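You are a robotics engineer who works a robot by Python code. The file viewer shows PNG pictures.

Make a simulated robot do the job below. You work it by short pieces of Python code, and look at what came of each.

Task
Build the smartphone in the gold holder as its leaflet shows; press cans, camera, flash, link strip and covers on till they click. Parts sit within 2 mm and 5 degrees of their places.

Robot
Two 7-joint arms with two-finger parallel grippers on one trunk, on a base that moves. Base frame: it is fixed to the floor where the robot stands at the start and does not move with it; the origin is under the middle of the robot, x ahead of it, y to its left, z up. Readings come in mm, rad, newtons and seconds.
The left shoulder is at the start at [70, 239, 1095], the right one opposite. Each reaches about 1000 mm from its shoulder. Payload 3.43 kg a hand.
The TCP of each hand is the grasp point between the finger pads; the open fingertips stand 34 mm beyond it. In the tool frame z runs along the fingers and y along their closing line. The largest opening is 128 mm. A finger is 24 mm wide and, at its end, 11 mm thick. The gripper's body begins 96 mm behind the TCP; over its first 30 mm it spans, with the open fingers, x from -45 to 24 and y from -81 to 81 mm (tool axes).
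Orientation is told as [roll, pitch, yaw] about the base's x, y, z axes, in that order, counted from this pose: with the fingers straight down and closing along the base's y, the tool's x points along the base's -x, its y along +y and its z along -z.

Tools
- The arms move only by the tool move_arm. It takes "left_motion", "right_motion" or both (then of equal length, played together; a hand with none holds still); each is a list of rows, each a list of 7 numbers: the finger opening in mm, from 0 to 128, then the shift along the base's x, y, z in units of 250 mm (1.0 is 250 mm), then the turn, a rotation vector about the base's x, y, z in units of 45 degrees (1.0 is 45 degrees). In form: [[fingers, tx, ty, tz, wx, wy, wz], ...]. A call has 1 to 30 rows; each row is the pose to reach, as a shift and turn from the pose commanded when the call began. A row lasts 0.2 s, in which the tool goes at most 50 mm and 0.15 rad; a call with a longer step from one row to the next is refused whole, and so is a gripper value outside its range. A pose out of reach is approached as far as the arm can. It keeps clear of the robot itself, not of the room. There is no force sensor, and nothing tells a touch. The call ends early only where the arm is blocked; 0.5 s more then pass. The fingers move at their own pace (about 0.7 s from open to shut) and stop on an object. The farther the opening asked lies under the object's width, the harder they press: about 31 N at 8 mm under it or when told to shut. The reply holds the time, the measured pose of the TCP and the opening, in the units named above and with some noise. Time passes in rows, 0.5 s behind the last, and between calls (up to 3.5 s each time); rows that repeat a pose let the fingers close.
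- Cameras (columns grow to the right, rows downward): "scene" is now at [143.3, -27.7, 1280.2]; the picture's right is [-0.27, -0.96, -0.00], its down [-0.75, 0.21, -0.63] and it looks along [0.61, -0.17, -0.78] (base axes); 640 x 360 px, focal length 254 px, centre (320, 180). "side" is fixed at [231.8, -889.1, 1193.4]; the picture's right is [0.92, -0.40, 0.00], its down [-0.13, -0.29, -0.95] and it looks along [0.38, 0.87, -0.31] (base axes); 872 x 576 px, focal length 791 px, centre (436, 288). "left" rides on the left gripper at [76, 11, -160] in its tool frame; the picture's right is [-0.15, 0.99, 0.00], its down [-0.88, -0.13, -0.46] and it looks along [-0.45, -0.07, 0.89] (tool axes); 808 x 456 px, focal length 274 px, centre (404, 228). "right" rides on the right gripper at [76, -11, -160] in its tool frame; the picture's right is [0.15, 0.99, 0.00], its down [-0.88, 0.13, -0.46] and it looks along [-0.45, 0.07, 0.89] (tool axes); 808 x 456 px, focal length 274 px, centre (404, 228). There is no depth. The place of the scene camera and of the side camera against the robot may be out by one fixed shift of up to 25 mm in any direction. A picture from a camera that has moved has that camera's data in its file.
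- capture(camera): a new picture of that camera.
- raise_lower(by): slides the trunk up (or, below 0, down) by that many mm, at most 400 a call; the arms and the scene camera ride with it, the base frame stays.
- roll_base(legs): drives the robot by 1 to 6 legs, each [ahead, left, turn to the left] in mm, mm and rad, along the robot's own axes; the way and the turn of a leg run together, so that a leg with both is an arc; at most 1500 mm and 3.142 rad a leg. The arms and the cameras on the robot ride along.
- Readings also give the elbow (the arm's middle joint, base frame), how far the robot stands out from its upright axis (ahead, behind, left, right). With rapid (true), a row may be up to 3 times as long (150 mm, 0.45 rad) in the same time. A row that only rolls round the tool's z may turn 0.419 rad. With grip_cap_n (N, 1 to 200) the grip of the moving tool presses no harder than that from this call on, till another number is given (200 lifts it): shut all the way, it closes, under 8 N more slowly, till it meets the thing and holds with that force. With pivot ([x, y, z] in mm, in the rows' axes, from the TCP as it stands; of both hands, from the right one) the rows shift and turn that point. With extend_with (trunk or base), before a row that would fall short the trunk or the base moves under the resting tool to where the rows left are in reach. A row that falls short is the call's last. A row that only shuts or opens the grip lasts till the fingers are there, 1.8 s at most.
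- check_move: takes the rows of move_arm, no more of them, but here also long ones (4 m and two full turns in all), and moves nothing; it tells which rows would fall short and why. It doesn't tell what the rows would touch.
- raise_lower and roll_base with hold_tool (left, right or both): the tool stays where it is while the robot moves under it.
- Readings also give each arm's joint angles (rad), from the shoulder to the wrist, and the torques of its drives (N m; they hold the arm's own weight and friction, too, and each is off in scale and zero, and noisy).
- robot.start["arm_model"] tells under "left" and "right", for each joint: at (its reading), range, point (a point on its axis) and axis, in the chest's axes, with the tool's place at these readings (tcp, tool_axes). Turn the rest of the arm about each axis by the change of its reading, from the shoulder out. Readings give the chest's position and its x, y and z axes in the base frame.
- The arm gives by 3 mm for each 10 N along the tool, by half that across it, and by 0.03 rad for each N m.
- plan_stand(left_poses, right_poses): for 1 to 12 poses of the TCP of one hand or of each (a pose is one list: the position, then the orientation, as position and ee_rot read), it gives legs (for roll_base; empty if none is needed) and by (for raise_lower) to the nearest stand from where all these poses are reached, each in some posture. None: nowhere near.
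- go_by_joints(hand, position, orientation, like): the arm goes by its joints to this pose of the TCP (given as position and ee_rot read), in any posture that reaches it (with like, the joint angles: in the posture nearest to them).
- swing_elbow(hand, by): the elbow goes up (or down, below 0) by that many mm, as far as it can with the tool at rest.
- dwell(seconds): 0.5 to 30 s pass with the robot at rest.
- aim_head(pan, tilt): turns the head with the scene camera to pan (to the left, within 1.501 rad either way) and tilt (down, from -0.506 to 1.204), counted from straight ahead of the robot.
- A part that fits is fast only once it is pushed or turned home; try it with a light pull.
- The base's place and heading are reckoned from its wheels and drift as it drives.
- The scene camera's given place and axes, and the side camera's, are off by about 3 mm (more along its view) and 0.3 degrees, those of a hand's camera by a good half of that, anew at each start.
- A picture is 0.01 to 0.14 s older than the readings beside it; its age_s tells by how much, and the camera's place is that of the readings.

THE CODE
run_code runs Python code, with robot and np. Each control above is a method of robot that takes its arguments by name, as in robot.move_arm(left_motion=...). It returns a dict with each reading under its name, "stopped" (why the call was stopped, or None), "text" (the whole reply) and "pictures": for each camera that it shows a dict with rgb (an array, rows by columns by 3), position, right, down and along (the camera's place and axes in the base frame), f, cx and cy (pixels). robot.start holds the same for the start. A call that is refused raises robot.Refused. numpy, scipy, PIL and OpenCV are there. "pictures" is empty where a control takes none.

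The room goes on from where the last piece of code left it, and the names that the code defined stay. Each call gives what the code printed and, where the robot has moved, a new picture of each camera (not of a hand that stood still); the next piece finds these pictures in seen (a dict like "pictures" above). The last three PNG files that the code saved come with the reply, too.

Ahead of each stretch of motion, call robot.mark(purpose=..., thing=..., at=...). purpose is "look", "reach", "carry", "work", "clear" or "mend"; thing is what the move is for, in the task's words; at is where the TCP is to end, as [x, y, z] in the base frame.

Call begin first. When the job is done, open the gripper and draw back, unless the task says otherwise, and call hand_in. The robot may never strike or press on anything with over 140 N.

Request:
begin()

```text
The code runs in /workdir/runs/start0.
t: 0.0
left_position: [516.6, -68.9, 1111.7]
left_ee_rot: [0.002, 0.001, 0.001]
left_finger_gap: 127.9
left_joint angles: [1.785, 0.059, -1.138, 1.548, 1.796, -2.011, 1.587]
left_joint torques: [32.66, 0.6, 13.72, -1.47, 0.07, 0.15, -0.19]
left_elbow: [485.3, 235.5, 1198.5]
right_position: [414.2, -437.8, 1100.5]
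right_ee_rot: [0.002, 0.002, 0.0]
right_finger_gap: 127.8
right_joint angles: [2.185, 1.292, -1.56, 2.044, -1.119, 2.012, -2.285]
right_joint torques: [11.78, -10.97, 7.19, -2.83, 0.03, -0.25, 0.07]
right_elbow: [193.9, -640.2, 1182.2]
trunk travel left (down, up): [-575.0, 365.0]
robot x, y, heading: [0.6, 1.5, -0.003]
stands out: [583.0, 299.0, 312.0, 719.0]
chest position: [4.1, -1.4, 1095.6]
chest axes: [[1.0, 0.0, -0.0036], [0.0, 1.0, 0.0021], [0.0036, -0.0021, 1.0]]
head pan, tilt: [-0.276, 0.885]
at 0 s; pictures: scene, right, left, side
```

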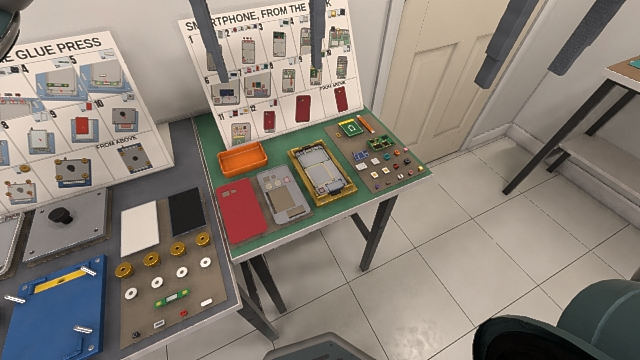

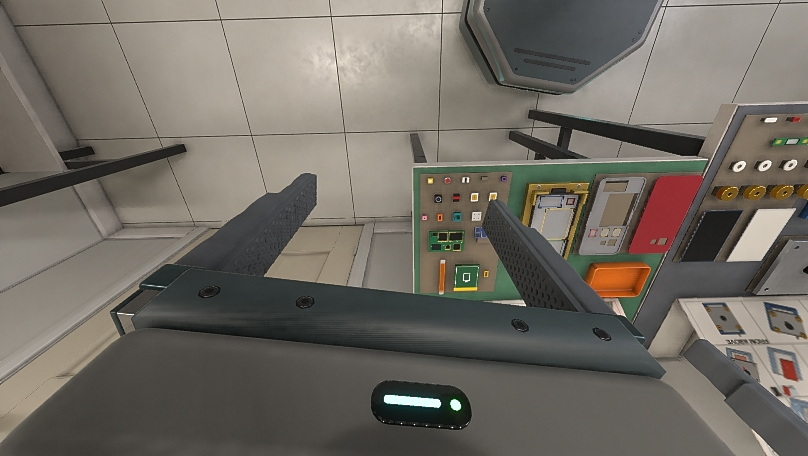

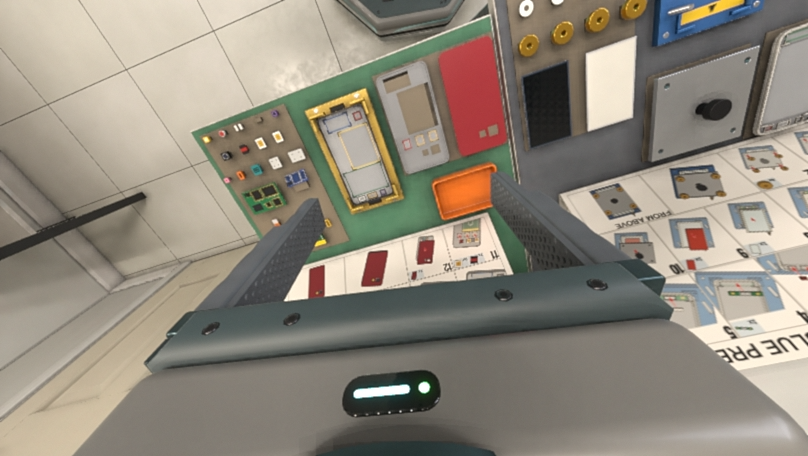

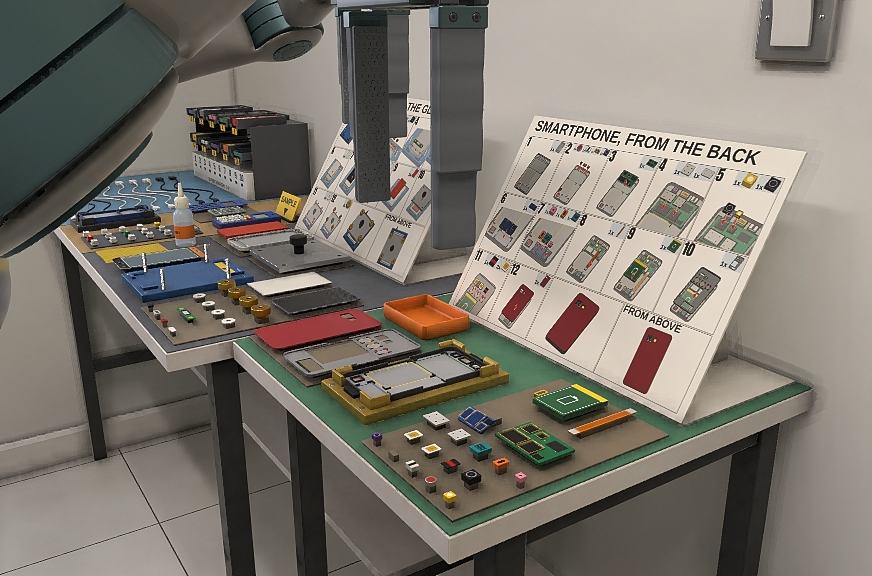

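```python
import numpy as np, cv2, json, os
from PIL import Image
S=robot.start
print(S.keys())
for k,p in S['pictures'].items():
    print(k,{a:(np.round(b,4).tolist() if a!='rgb' else b.shape) for a,b in p.items()})
print(json.dumps(S['arm_model'],default=lambda o:np.array(o).tolist()))
def crop(img,x0,y0,x1,y1,s,name,interp=cv2.INTER_CUBIC):
    c=img[y0:y1,x0:x1]
    c=cv2.resize(c,None,fx=s,fy=s,interpolation=interp)
    Image.fromarray(c).save(name); return c
P0=S['pictures']
crop(P0['side']['rgb'],440,100,820,430,4,'a.png')
crop(P0['side']['rgb'],230,280,690,540,3.5,'b.png')
crop(P0['scene']['rgb'],170,0,440,270,5,'c.png')
print(os.getcwd())
```

```text
dict_keys(['stopped', 'text', 't', 'left_position', 'left_ee_rot', 'left_finger_gap', 'left_joint angles', 'left_joint torques', 'left_elbow', 'right_position', 'right_ee_rot', 'right_finger_gap', 'right_joint angles', 'right_joint torques', 'right_elbow', 'trunk travel left (down, up)', 'robot x, y, heading', 'stands out', 'chest position', 'chest axes', 'head pan, tilt', 'pictures', 'arm_model'])
scene {'position': [143.3, -27.7, 1280.2], 'right': [-0.2718, -0.9624, -0.001], 'down': [-0.7471, 0.2117, -0.6301], 'along': [0.6066, -0.1705, -0.7765], 'f': 253.7, 'cx': 320.0, 'cy': 180.0, 'age_s': 0.043, 'rgb': (360, 640, 3)}
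right {'position': [338.5, -449.3, 1260.0], 'right': [-0.1461, 0.9893, 0.0007], 'down': [0.8814, 0.1298, 0.4542], 'along': [0.4493, 0.067, -0.8909], 'f': 274.4, 'cx': 404.0, 'cy': 228.0, 'age_s': 0.045, 'rgb': (456, 808, 3)}
left {'position': [441.8, -59.0, 1271.9], 'right': [0.1462, 0.9892, 0.002], 'down': [0.881, -0.1311, 0.4547], 'along': [0.45, -0.0647, -0.8907], 'f': 274.4, 'cx': 404.0, 'cy': 228.0, 'age_s': 0.021, 'rgb': (456, 808, 3)}
side {'position': [231.8, -889.1, 1193.4], 'right': [0.9161, -0.401, 0.0], 'down': [-0.1259, -0.2876, -0.9494], 'along': [0.3807, 0.8698, -0.314], 'f': 791.3, 'cx': 436.0, 'cy': 288.0, 'age_s': 0.11, 'rgb': (576, 872, 3)}
{"left": {"at": [1.78617, 0.05847, -1.13761, 1.54793, 1.79594, -2.01027, 1.58738], "range": [[-1.15192, 2.96706], [-0.40143, 2.56563], [-2.56563, 2.56563], [0.03491, 2.51327], [-2.86234, 2.86234], [-2.00713, 2.00713], [-3.00197, 3.00197]], "point": [[66.1, 165.5, 0.3], [66.1, 241.7, 0.1], [191.3, 249.3, 27.9], [482.3, 237.4, 106.7], [512.3, 142.7, 159.6], [508.4, -64.2, 257.5], [508.7, -64.3, 202.5]], "axis": [[0.0, -1.0, 0.0021], [-0.2171, 0.002, 0.9761], [-0.9745, -0.0589, -0.2167], [0.2211, -0.4208, -0.8798], [0.0171, 0.9037, -0.4279], [-0.9999, 0.0164, -0.0054], [-0.0053, 0.0028, 1.0]], "slides": [false, false, false, false, false, false, false], "tcp": [509.6, -64.8, 21.5], "tool_axes": [[-1.0, -0.0001, -0.0053], [-0.0001, 1.0, -0.0028], [0.0053, -0.0028, -1.0]]}, "right": {"at": [2.1848, 1.29172, -1.5605, 2.04396, -1.11806, 2.01236, -2.28499], "range": [[-1.15192, 2.96706], [-0.40143, 2.56563], [-2.56563, 2.56563], [0.03491, 2.51327], [-2.86234, 2.86234], [-2.00713, 2.00713], [-3.00197, 3.00197]], "point": [[66.1, -161.0, 0.9], [66.1, -237.2, 1.1], [95.0, -360.7, 21.8], [187.7, -639.8, 88.7], [269.4, -589.9, 148.0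], [404.4, -433.3, 246.1], [404.7, -433.5, 191.1]], "axis": [[0.0, -1.0, 0.0021], [0.579, -0.0017, -0.8153], [0.2247, -0.961, 0.1615], [-0.587, -0.0012, 0.8096], [0.5899, 0.6842, 0.4288], [-0.7554, 0.6553, -0.0064], [0.0059, -0.003, -1.0]], "slides": [false, false, false, false, false, false, false], "tcp": [405.8, -434.0, 10.1], "tool_axes": [[-1.0, 0.0003, -0.0059], [0.0003, 1.0, -0.003], [0.0059, -0.003, -1.0]]}}
/workdir/runs/start0
at 0 s; pictures: a.png, b.png, c.png
```

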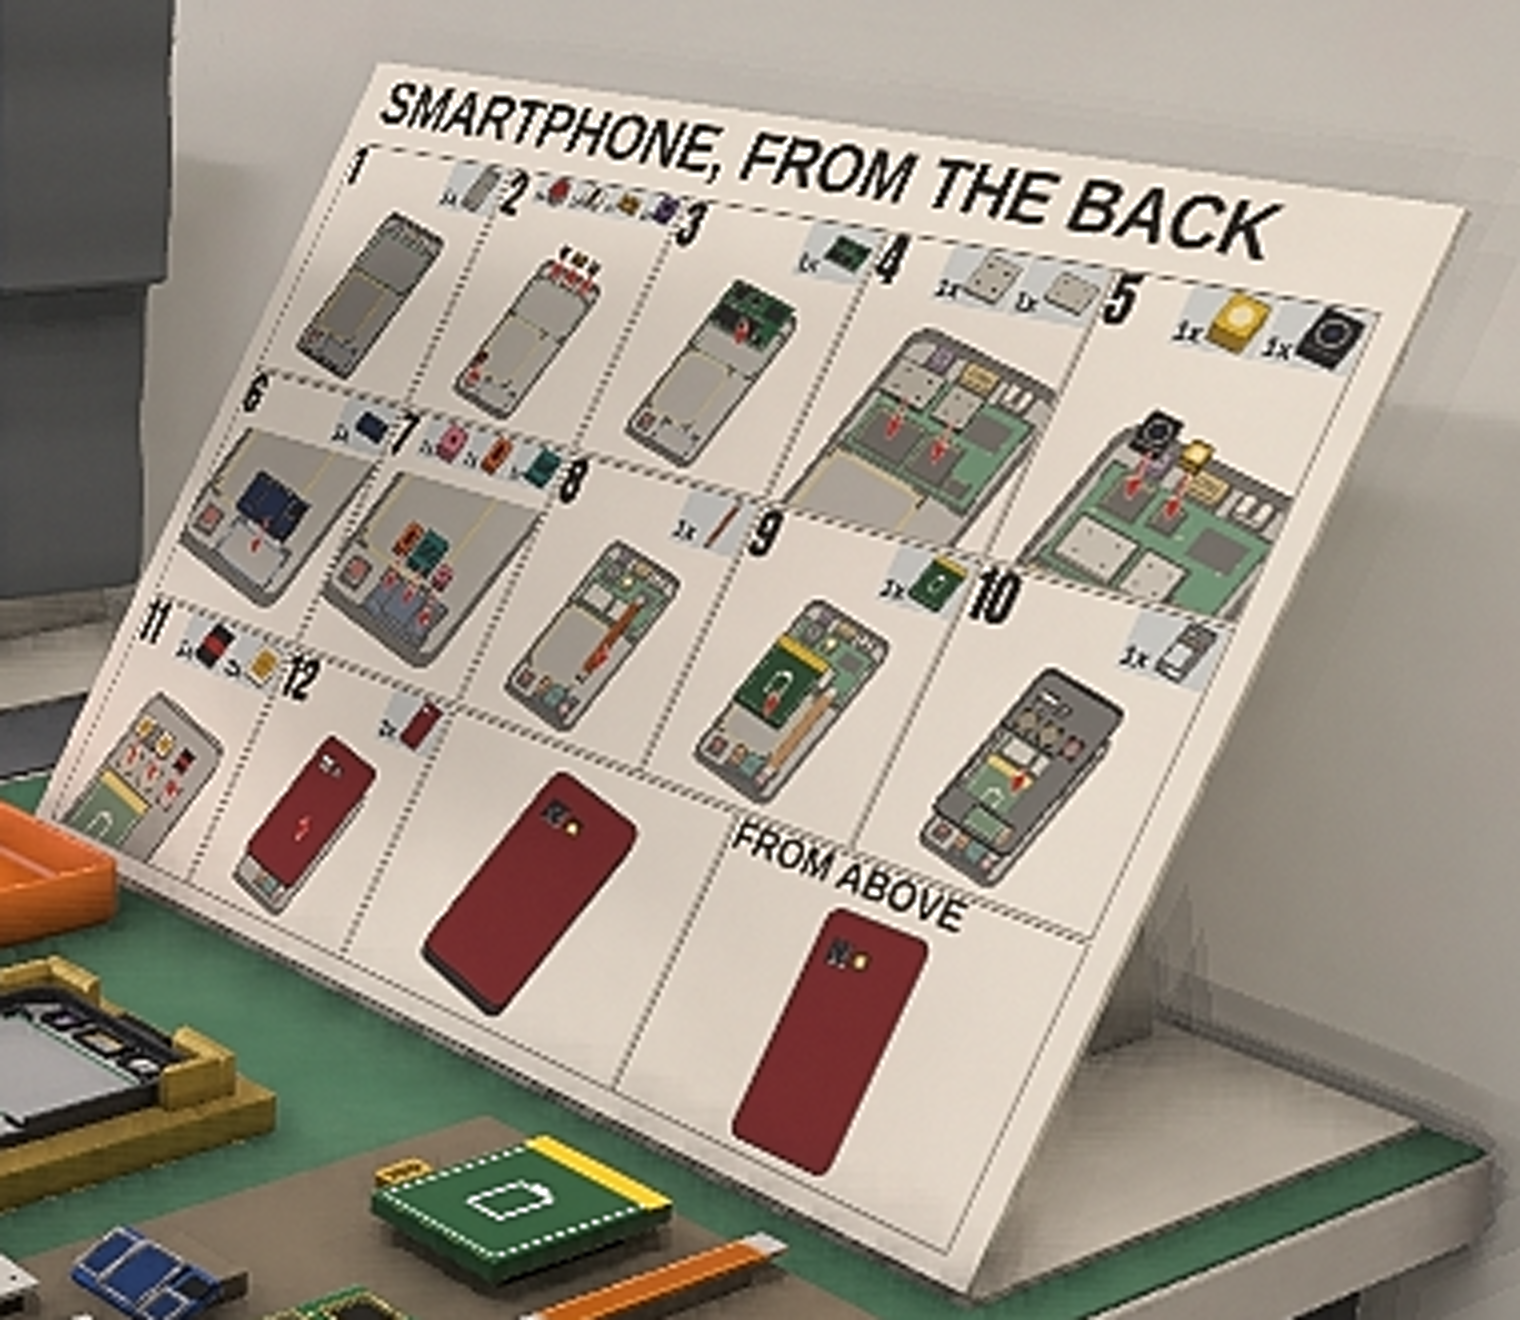

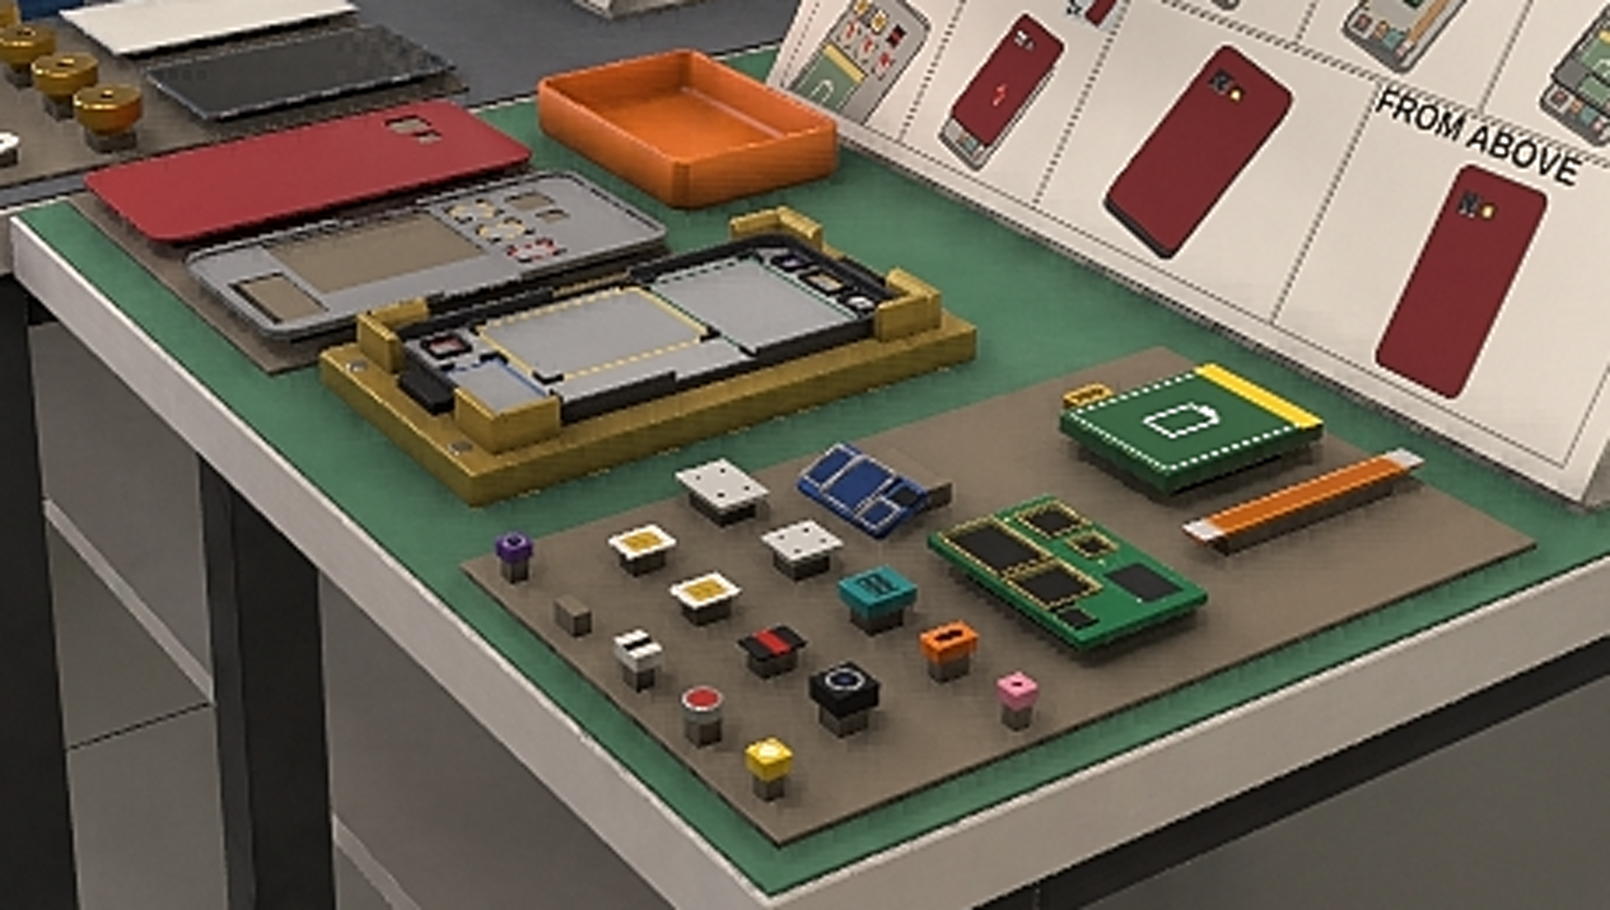

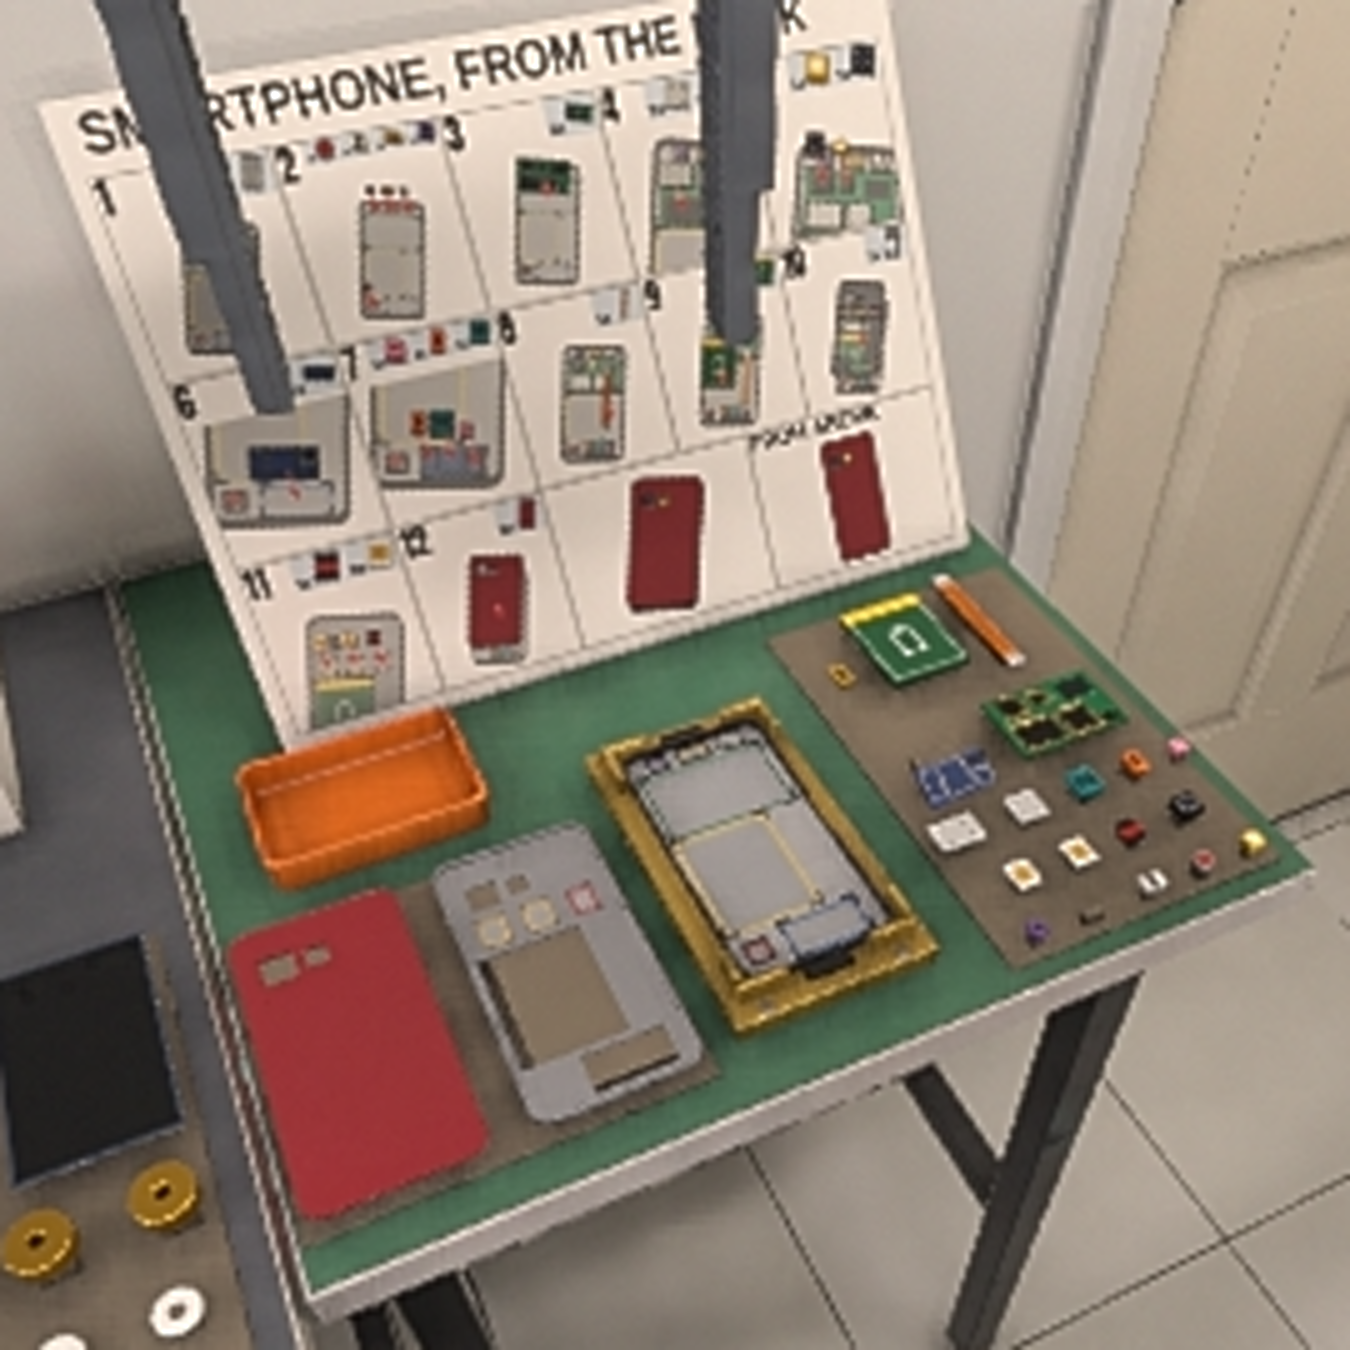

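```python
import time
def cap(cam,n=1):
    ims=[];ps=[]
    for i in range(n):
        r=robot.capture(camera=cam); p=r['pictures'][cam]; ims.append(p['rgb'].astype(np.float32)); ps.append(p)
    q=dict(ps[-1]); q['rgb']=np.clip(np.mean(ims,0)+.5,0,255).astype(np.uint8); q['all']=ims; q['ps']=ps; q['r']=r
    for k in ['position','right','down','along']: q[k]=np.mean([p[k] for p in ps],0)
    return q
t0=time.time()
A={c:cap(c,6) for c in ['side','scene','left','right']}
print(time.time()-t0)
for c in A:
    print(c,A[c]['r']['t'],np.std(A[c]['all'],0).mean(),[p['position'] for p in A[c]['ps']])
print(A['side']['r']['text'])
crop(A['left']['rgb'],180,10,530,270,4.5,'a.png')
crop(A['right']['rgb'],405,155,715,305,5,'b.png')
crop(A['side']['rgb'],350,360,680,530,5,'c.png')
```

```text
21.51497721672058
Traceback (most recent call last):
  File "code2", line 14, in <module>
    print(c,A[c]['r']['t'],np.std(A[c]['all'],0).mean(),[p['position'] for p in A[c]['ps']])
            ~~~~~~~~~^^^^^
KeyError: 't'
at 0 s; pictures: none, as the robot has not moved
```

```python
for c in A:
    print(c,np.std(A[c]['all'],0).mean(),[p['position'] for p in A[c]['ps']])
print(A['side']['r']['text'], A['side']['r'].keys())
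crop(A['left']['rgb'],180,10,530,270,4.5,'a.png')
crop(A['right']['rgb'],405,155,715,305,5,'b.png')
crop(A['side']['rgb'],350,360,680,530,5,'c.png')
```

```text
side 0.67324376 [array([ 231.8, -889.1, 1193.4]), array([ 231.8, -889.1, 1193.4]), array([ 231.8, -889.1, 1193.4]), array([ 231.8, -889.1, 1193.4]), array([ 231.8, -889.1, 1193.4]), array([ 231.8, -889.1, 1193.4])]
scene 0.6848302 [array([ 143.3,  -27.7, 1280.2]), array([ 143.3,  -27.7, 1280.2]), array([ 143.3,  -27.7, 1280.2]), array([ 143.3,  -27.7, 1280.2]), array([ 143.3,  -27.7, 1280.2]), array([ 143.3,  -27.7, 1280.2])]
left 2.983706 [array([ 441.8,  -59. , 1271.9]), array([ 441.8,  -59. , 1271.9]), array([ 441.8,  -59. , 1271.9]), array([ 441.8,  -59. , 1271.9]), array([ 441.8,  -59. , 1271.9]), array([ 441.8,  -59. , 1271.9])]
right 5.1033406 [array([ 338.5, -449.3, 1260. ]), array([ 338.5, -449.3, 1260. ]), array([ 338.5, -449.3, 1260. ]), array([ 338.5, -449.3, 1260. ]), array([ 338.5, -449.3, 1260. ]), array([ 338.5, -449.3, 1260. ])]
taken dict_keys(['stopped', 'text', 'taken', 'pictures'])
at 0 s; pictures: a.png, b.png, c.png
```

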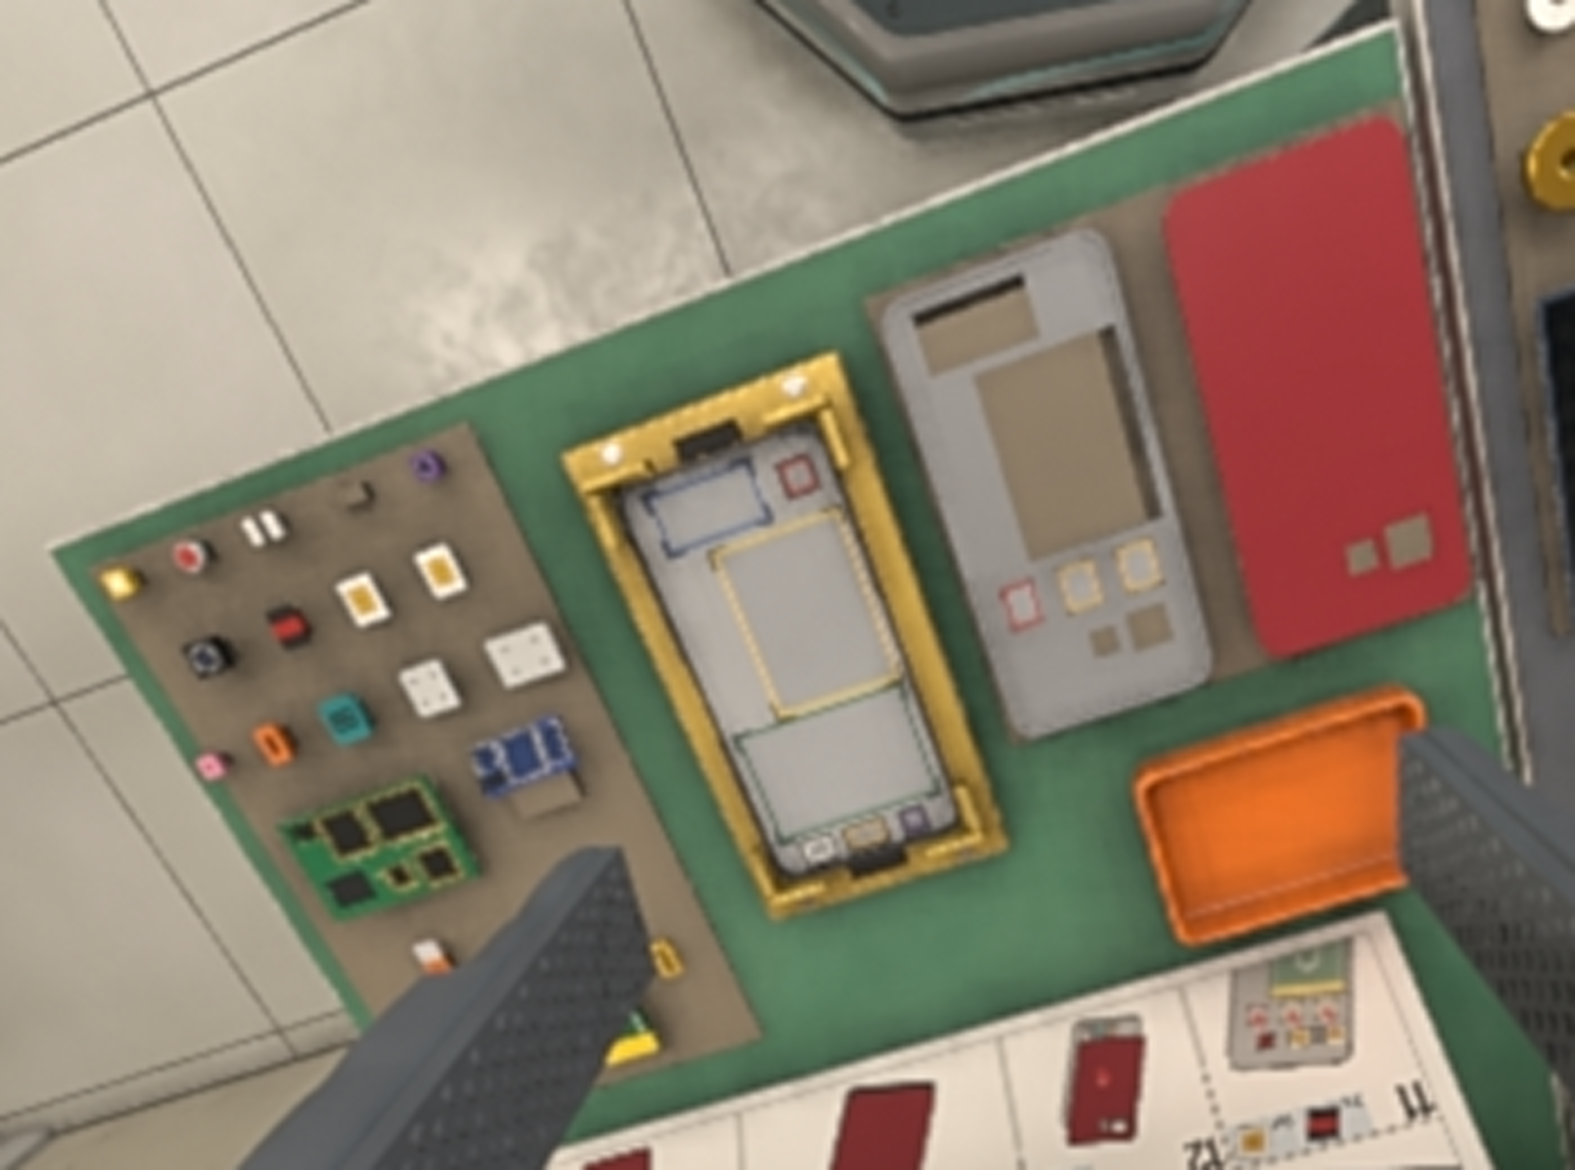

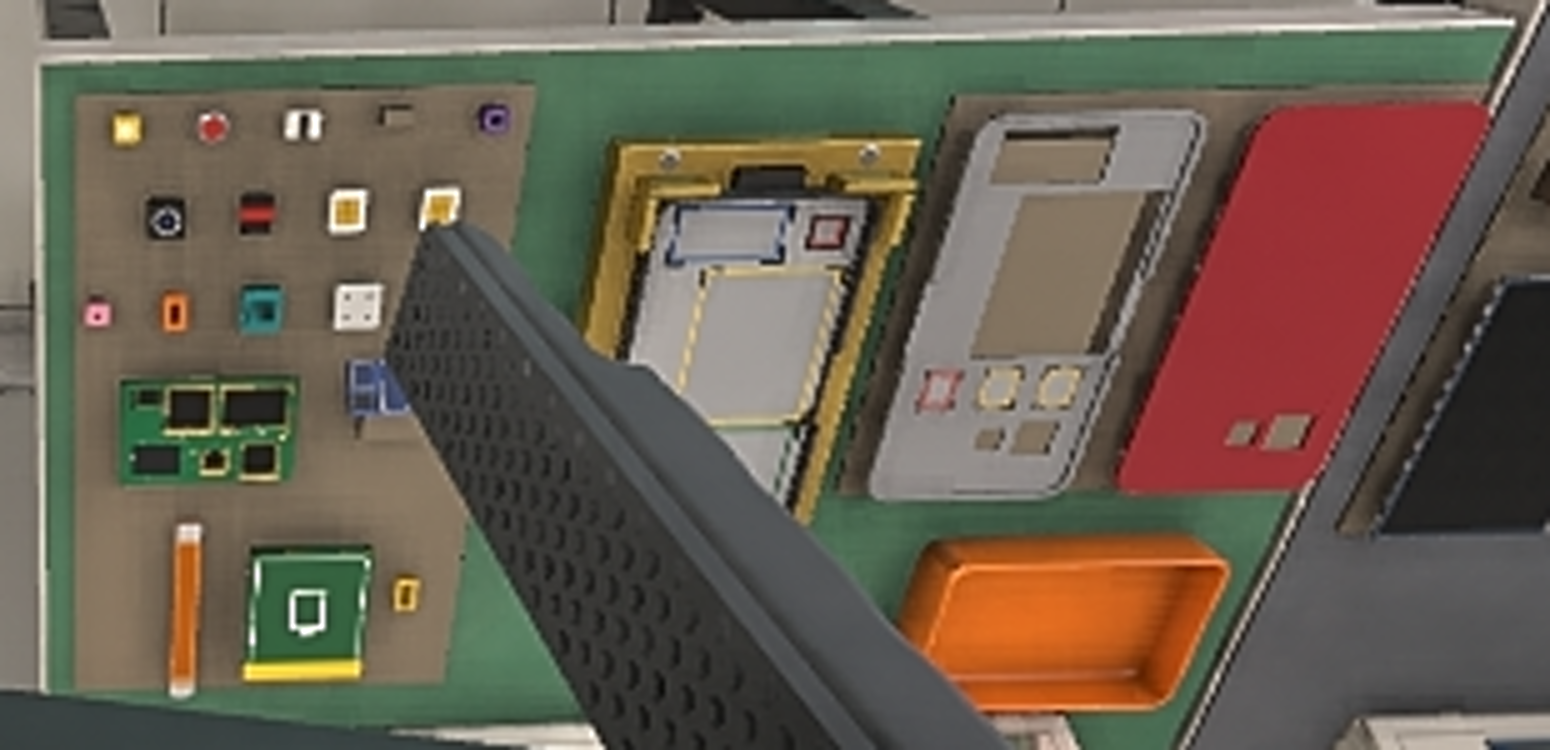

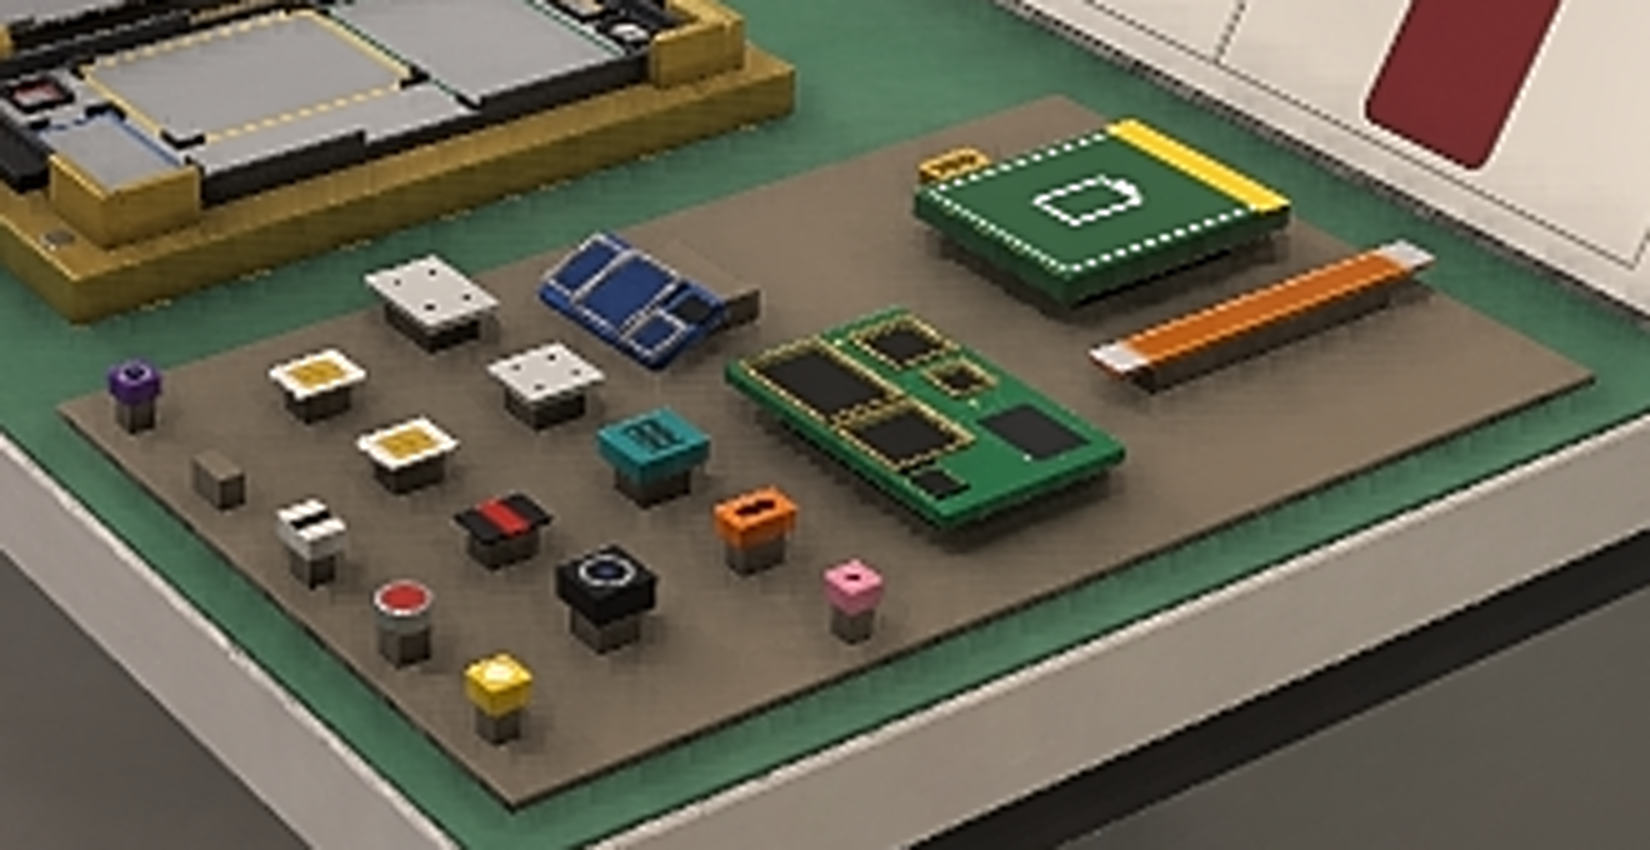

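```python
from scipy.spatial.transform import Rotation as Rot
from scipy.optimize import least_squares
def Rc(p):
    R=np.array([p['right'],p['down'],p['along']],float).T
    u,s,vt=np.linalg.svd(R); return u@vt
def proj(p,X):
    X=np.asarray(X,float); c=(X-np.asarray(p['position']))@Rc(p)
    return np.stack([p['cx']+p['f']*c[...,0]/c[...,2],p['cy']+p['f']*c[...,1]/c[...,2]],-1)
def ray(p,uv):
    d=Rc(p)@np.array([(uv[0]-p['cx'])/p['f'],(uv[1]-p['cy'])/p['f'],1.]); return d/np.linalg.norm(d)
def onz(p,uv,z):
    d=ray(p,uv); o=np.asarray(p['position']); return o+d*(z-o[2])/d[2]
def tri(obs):
    M=np.zeros((3,3));b=np.zeros(3)
    for p,uv in obs:
        d=ray(p,uv);Q=np.eye(3)-np.outer(d,d);M+=Q;b+=Q@np.asarray(p['position'])
    X=np.linalg.solve(M,b); return X,[np.round(proj(p,X)-uv,2) for p,uv in obs]
# continuous pixel coordinates (pixel centre = i+0.5)
L=lambda x,y:np.array([180+x/4.5,10+y/4.5]); Rr=lambda x,y:np.array([405+x/5,155+y/5]); Sd=lambda x,y:np.array([350+x/5,360+y/5]); Sc=lambda x,y:np.array([170+x/5,y/5])
obs={'flash':(L(120,583),Rr(126,129),Sd(498,672),Sc(1254,841)),
'motor':(L(190,556),Rr(212,128),Sd(403,597),Sc(1204,860)),
'sensor':(L(263,528),Rr(303,126),Sd(311,517),Sc(1152,882)),
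'fcam':(L(426,466),Rr(495,119),Sd(135,372),Sc(1037,931)),
'cam':(L(206,658),Rr(166,220),Sd(605,570),Sc(1187,803)),
'sd':(L(288,627),Rr(257,214),Sd(502,516),Sc(1130,831)),
'sim1':(L(362,599),Rr(348,211),Sd(408,441),Sc(1079,852)),
'mic':(L(211,766),Rr(97,314),Sd(853,576),Sc(1179,746)),
'usb':(L(273,745),Rr(175,313),Sd(755,505),Sc(1134,762)),
'spk':(L(345,720),Rr(261,311),Sd(654,434),Sc(1085,781)),
'can1':(L(430,688),Rr(358,307),Sd(545,371),Sc(1026,805)),
'ear':(L(666,959),Rr(406,595),Sd(954,160),Sc(842,674)),
'matc':(L(470,422),Rr(535,85),Sd(57,410),Sc(1015,968)),
'matc2':(L(90,567),Rr(77,94),Sd(513,803),Sc(1278,860)),
}
for k,o in obs.items():
    X,e=tri([(A['left'],o[0]),(A['right'],o[1])])
    X2,e2=tri([(A['side'],o[2]),(A['scene'],o[3])])
    print(k,X.round(1),e,X2.round(1),(X2-X).round(1),e2)
```

```text
flash [ 469.4 -384.7  811.2] [array([0.02, 0.35]), array([ 0.13, -0.3 ])] [ 469.9 -371.5  823.9] [ 0.6 13.2 12.7] [array([-0.81,  0.75]), array([-0.1 , -0.36])]
motor [ 464.5 -356.   811. ] [array([0.02, 0.54]), array([ 0.21, -0.46])] [ 465.5 -342.7  823.2] [ 1.  13.3 12.2] [array([-0.38,  0.35]), array([-0.05, -0.18])]
sensor [ 459.3 -326.   811.7] [array([0.02, 0.5 ]), array([ 0.2 , -0.41])] [ 460.3 -312.6  823.4] [ 1.  13.3 11.7] [array([-0.73,  0.65]), array([-0.1 , -0.35])]
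fcam [ 448.1 -262.3  810.6] [array([0.01, 0.31]), array([ 0.14, -0.25])] [ 449.2 -249.3  822.6] [ 1.2 13.  11.9] [array([-1.06,  0.91]), array([-0.16, -0.55])]
cam [ 499.  -365.   812.5] [array([-0.  ,  0.35]), array([ 0.13, -0.3 ])] [ 499.9 -351.5  825.1] [ 0.9 13.5 12.5] [array([-0.32,  0.32]), array([-0.04, -0.15])]
sd [ 493.4 -333.2  808.4] [array([0.  , 0.48]), array([ 0.19, -0.41])] [ 494.9 -319.7  819.5] [ 1.5 13.5 11.1] [array([-0.33,  0.32]), array([-0.04, -0.16])]
sim1 [ 487.7 -302.2  808.9] [array([0.  , 0.39]), array([ 0.16, -0.32])] [ 489.2 -289.6  820. ] [ 1.5 12.6 11.1] [array([-0.58,  0.55]), array([-0.08, -0.3 ])]
mic [ 538.4 -382.1  811.2] [array([-0.02,  0.37]), array([ 0.14, -0.33])] [ 539.2 -368.4  823.3] [ 0.9 13.7 12.1] [array([-0.6 ,  0.65]), array([-0.06, -0.29])]
usb [ 533.7 -354.6  812. ] [array([-0.01,  0.28]), array([ 0.1 , -0.25])] [ 534.8 -340.7  823.4] [ 1.1 13.8 11.4] [array([-0.55,  0.58]), array([-0.06, -0.27])]
spk [ 528.6 -324.   811.5] [array([-0.01,  0.29]), array([ 0.11, -0.25])] [ 529.5 -311.   823.4] [ 0.8 13.  11.8] [array([-0.63,  0.66]), array([-0.07, -0.33])]
can1 [ 522.5 -289.1  809.5] [array([-0.02,  0.52]), array([ 0.2 , -0.44])] [ 523.6 -276.9  821. ] [ 1.1 12.2 11.5] [array([-0.27,  0.28]), array([-0.03, -0.14])]
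ear [ 647.1 -234.   804.7] [array([-0.04,  0.32]), array([ 0.11, -0.28])] [ 647.  -221.9  816.8] [-0.1 12.1 12.2] [array([-0.57,  0.73]), array([-0.06, -0.36])]
matc [ 437.2 -247.4  798.6] [array([0.02, 0.54]), array([ 0.24, -0.42])] [ 438.6 -236.3  811. ] [ 1.4 11.2 12.4] [array([-0.1 ,  0.08]), array([-0.02, -0.05])]
matc2 [ 463.2 -401.9  798.6] [array([0.02, 0.4 ]), array([ 0.15, -0.35])] [ 465.6 -387.1  809.7] [ 2.4 14.8 11. ] [array([-0.76,  0.7 ]), array([-0.1 , -0.33])]
at 0 s; pictures: none, as the robot has not moved
```

```python
SH=np.array([1.1,13.1,11.8])
def fix(p):
    q=dict(p); q['position']=np.asarray(p['position'])-SH; return q
side=fix(A['side']); scene=fix(A['scene'])
def rect(p,O,ex,ey,w,h,s,interp=cv2.INTER_CUBIC):
    u,v=np.meshgrid((np.arange(int(w*s))+.5)/s,(np.arange(int(h*s))+.5)/s)
    X=np.asarray(O)+u[...,None]*np.asarray(ex)+v[...,None]*np.asarray(ey)
    uv=(proj(p,X)-.5).astype(np.float32)
    return cv2.remap(p['rgb'],uv[...,0],uv[...,1],interp)
La=lambda x,y:np.array([440+x/4,100+y/4])
TL,e=tri([(side,La(378,64)),(scene,Sc(42,103))]);print(TL,e)
BR,e=tri([(side,La(970,1292)),(scene,Sc(968,541))]);print(BR,e)
BL,e=tri([(A['left'],L(1385,912)),(scene,Sc(289,748))]);print(BL,e)
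ex=(BR-BL);W=np.linalg.norm(ex);ex/=W; ey=BL-TL; ey-=ex*(ey@ex);H=np.linalg.norm(ey);ey/=H
print(W,H,ex,ey)
LEAF=(TL,ex,ey,W,H)
im=rect(side,TL,ex,ey,W,H,4.2,cv2.INTER_LANCZOS4); Image.fromarray(im).save('a.png')
th=np.radians(9.9); e1=np.array([np.cos(th),np.sin(th),0]); e2=np.array([-np.sin(th),np.cos(th),0])
O=np.array([0,0,812.])+e1*660+e2*10
im=rect(A['left'],O,-e2,-e1,500,290,3.2); Image.fromarray(im).save('b.png')
im=rect(A['right'],O,-e2,-e1,500,290,3.2); Image.fromarray(im).save('c.png')
```

```text
[ 816.03160498   87.35761088 1060.3965261 ] [array([-0.13,  0.39]), array([-0.08, -0.31])]
[ 742.98194583 -348.96782955  802.84568731] [array([-0.23,  0.32]), array([-0.01, -0.13])]
[668.19059498  63.21011816 805.60242766] [array([-1.31, -0.07]), array([-0.95, -0.07])]
418.9176605950661 295.5658614660548 [ 0.17853473 -0.9839116  -0.00658063] [-0.49961719 -0.08489179 -0.86207659]
at 0 s; pictures: a.png, b.png, c.png
```

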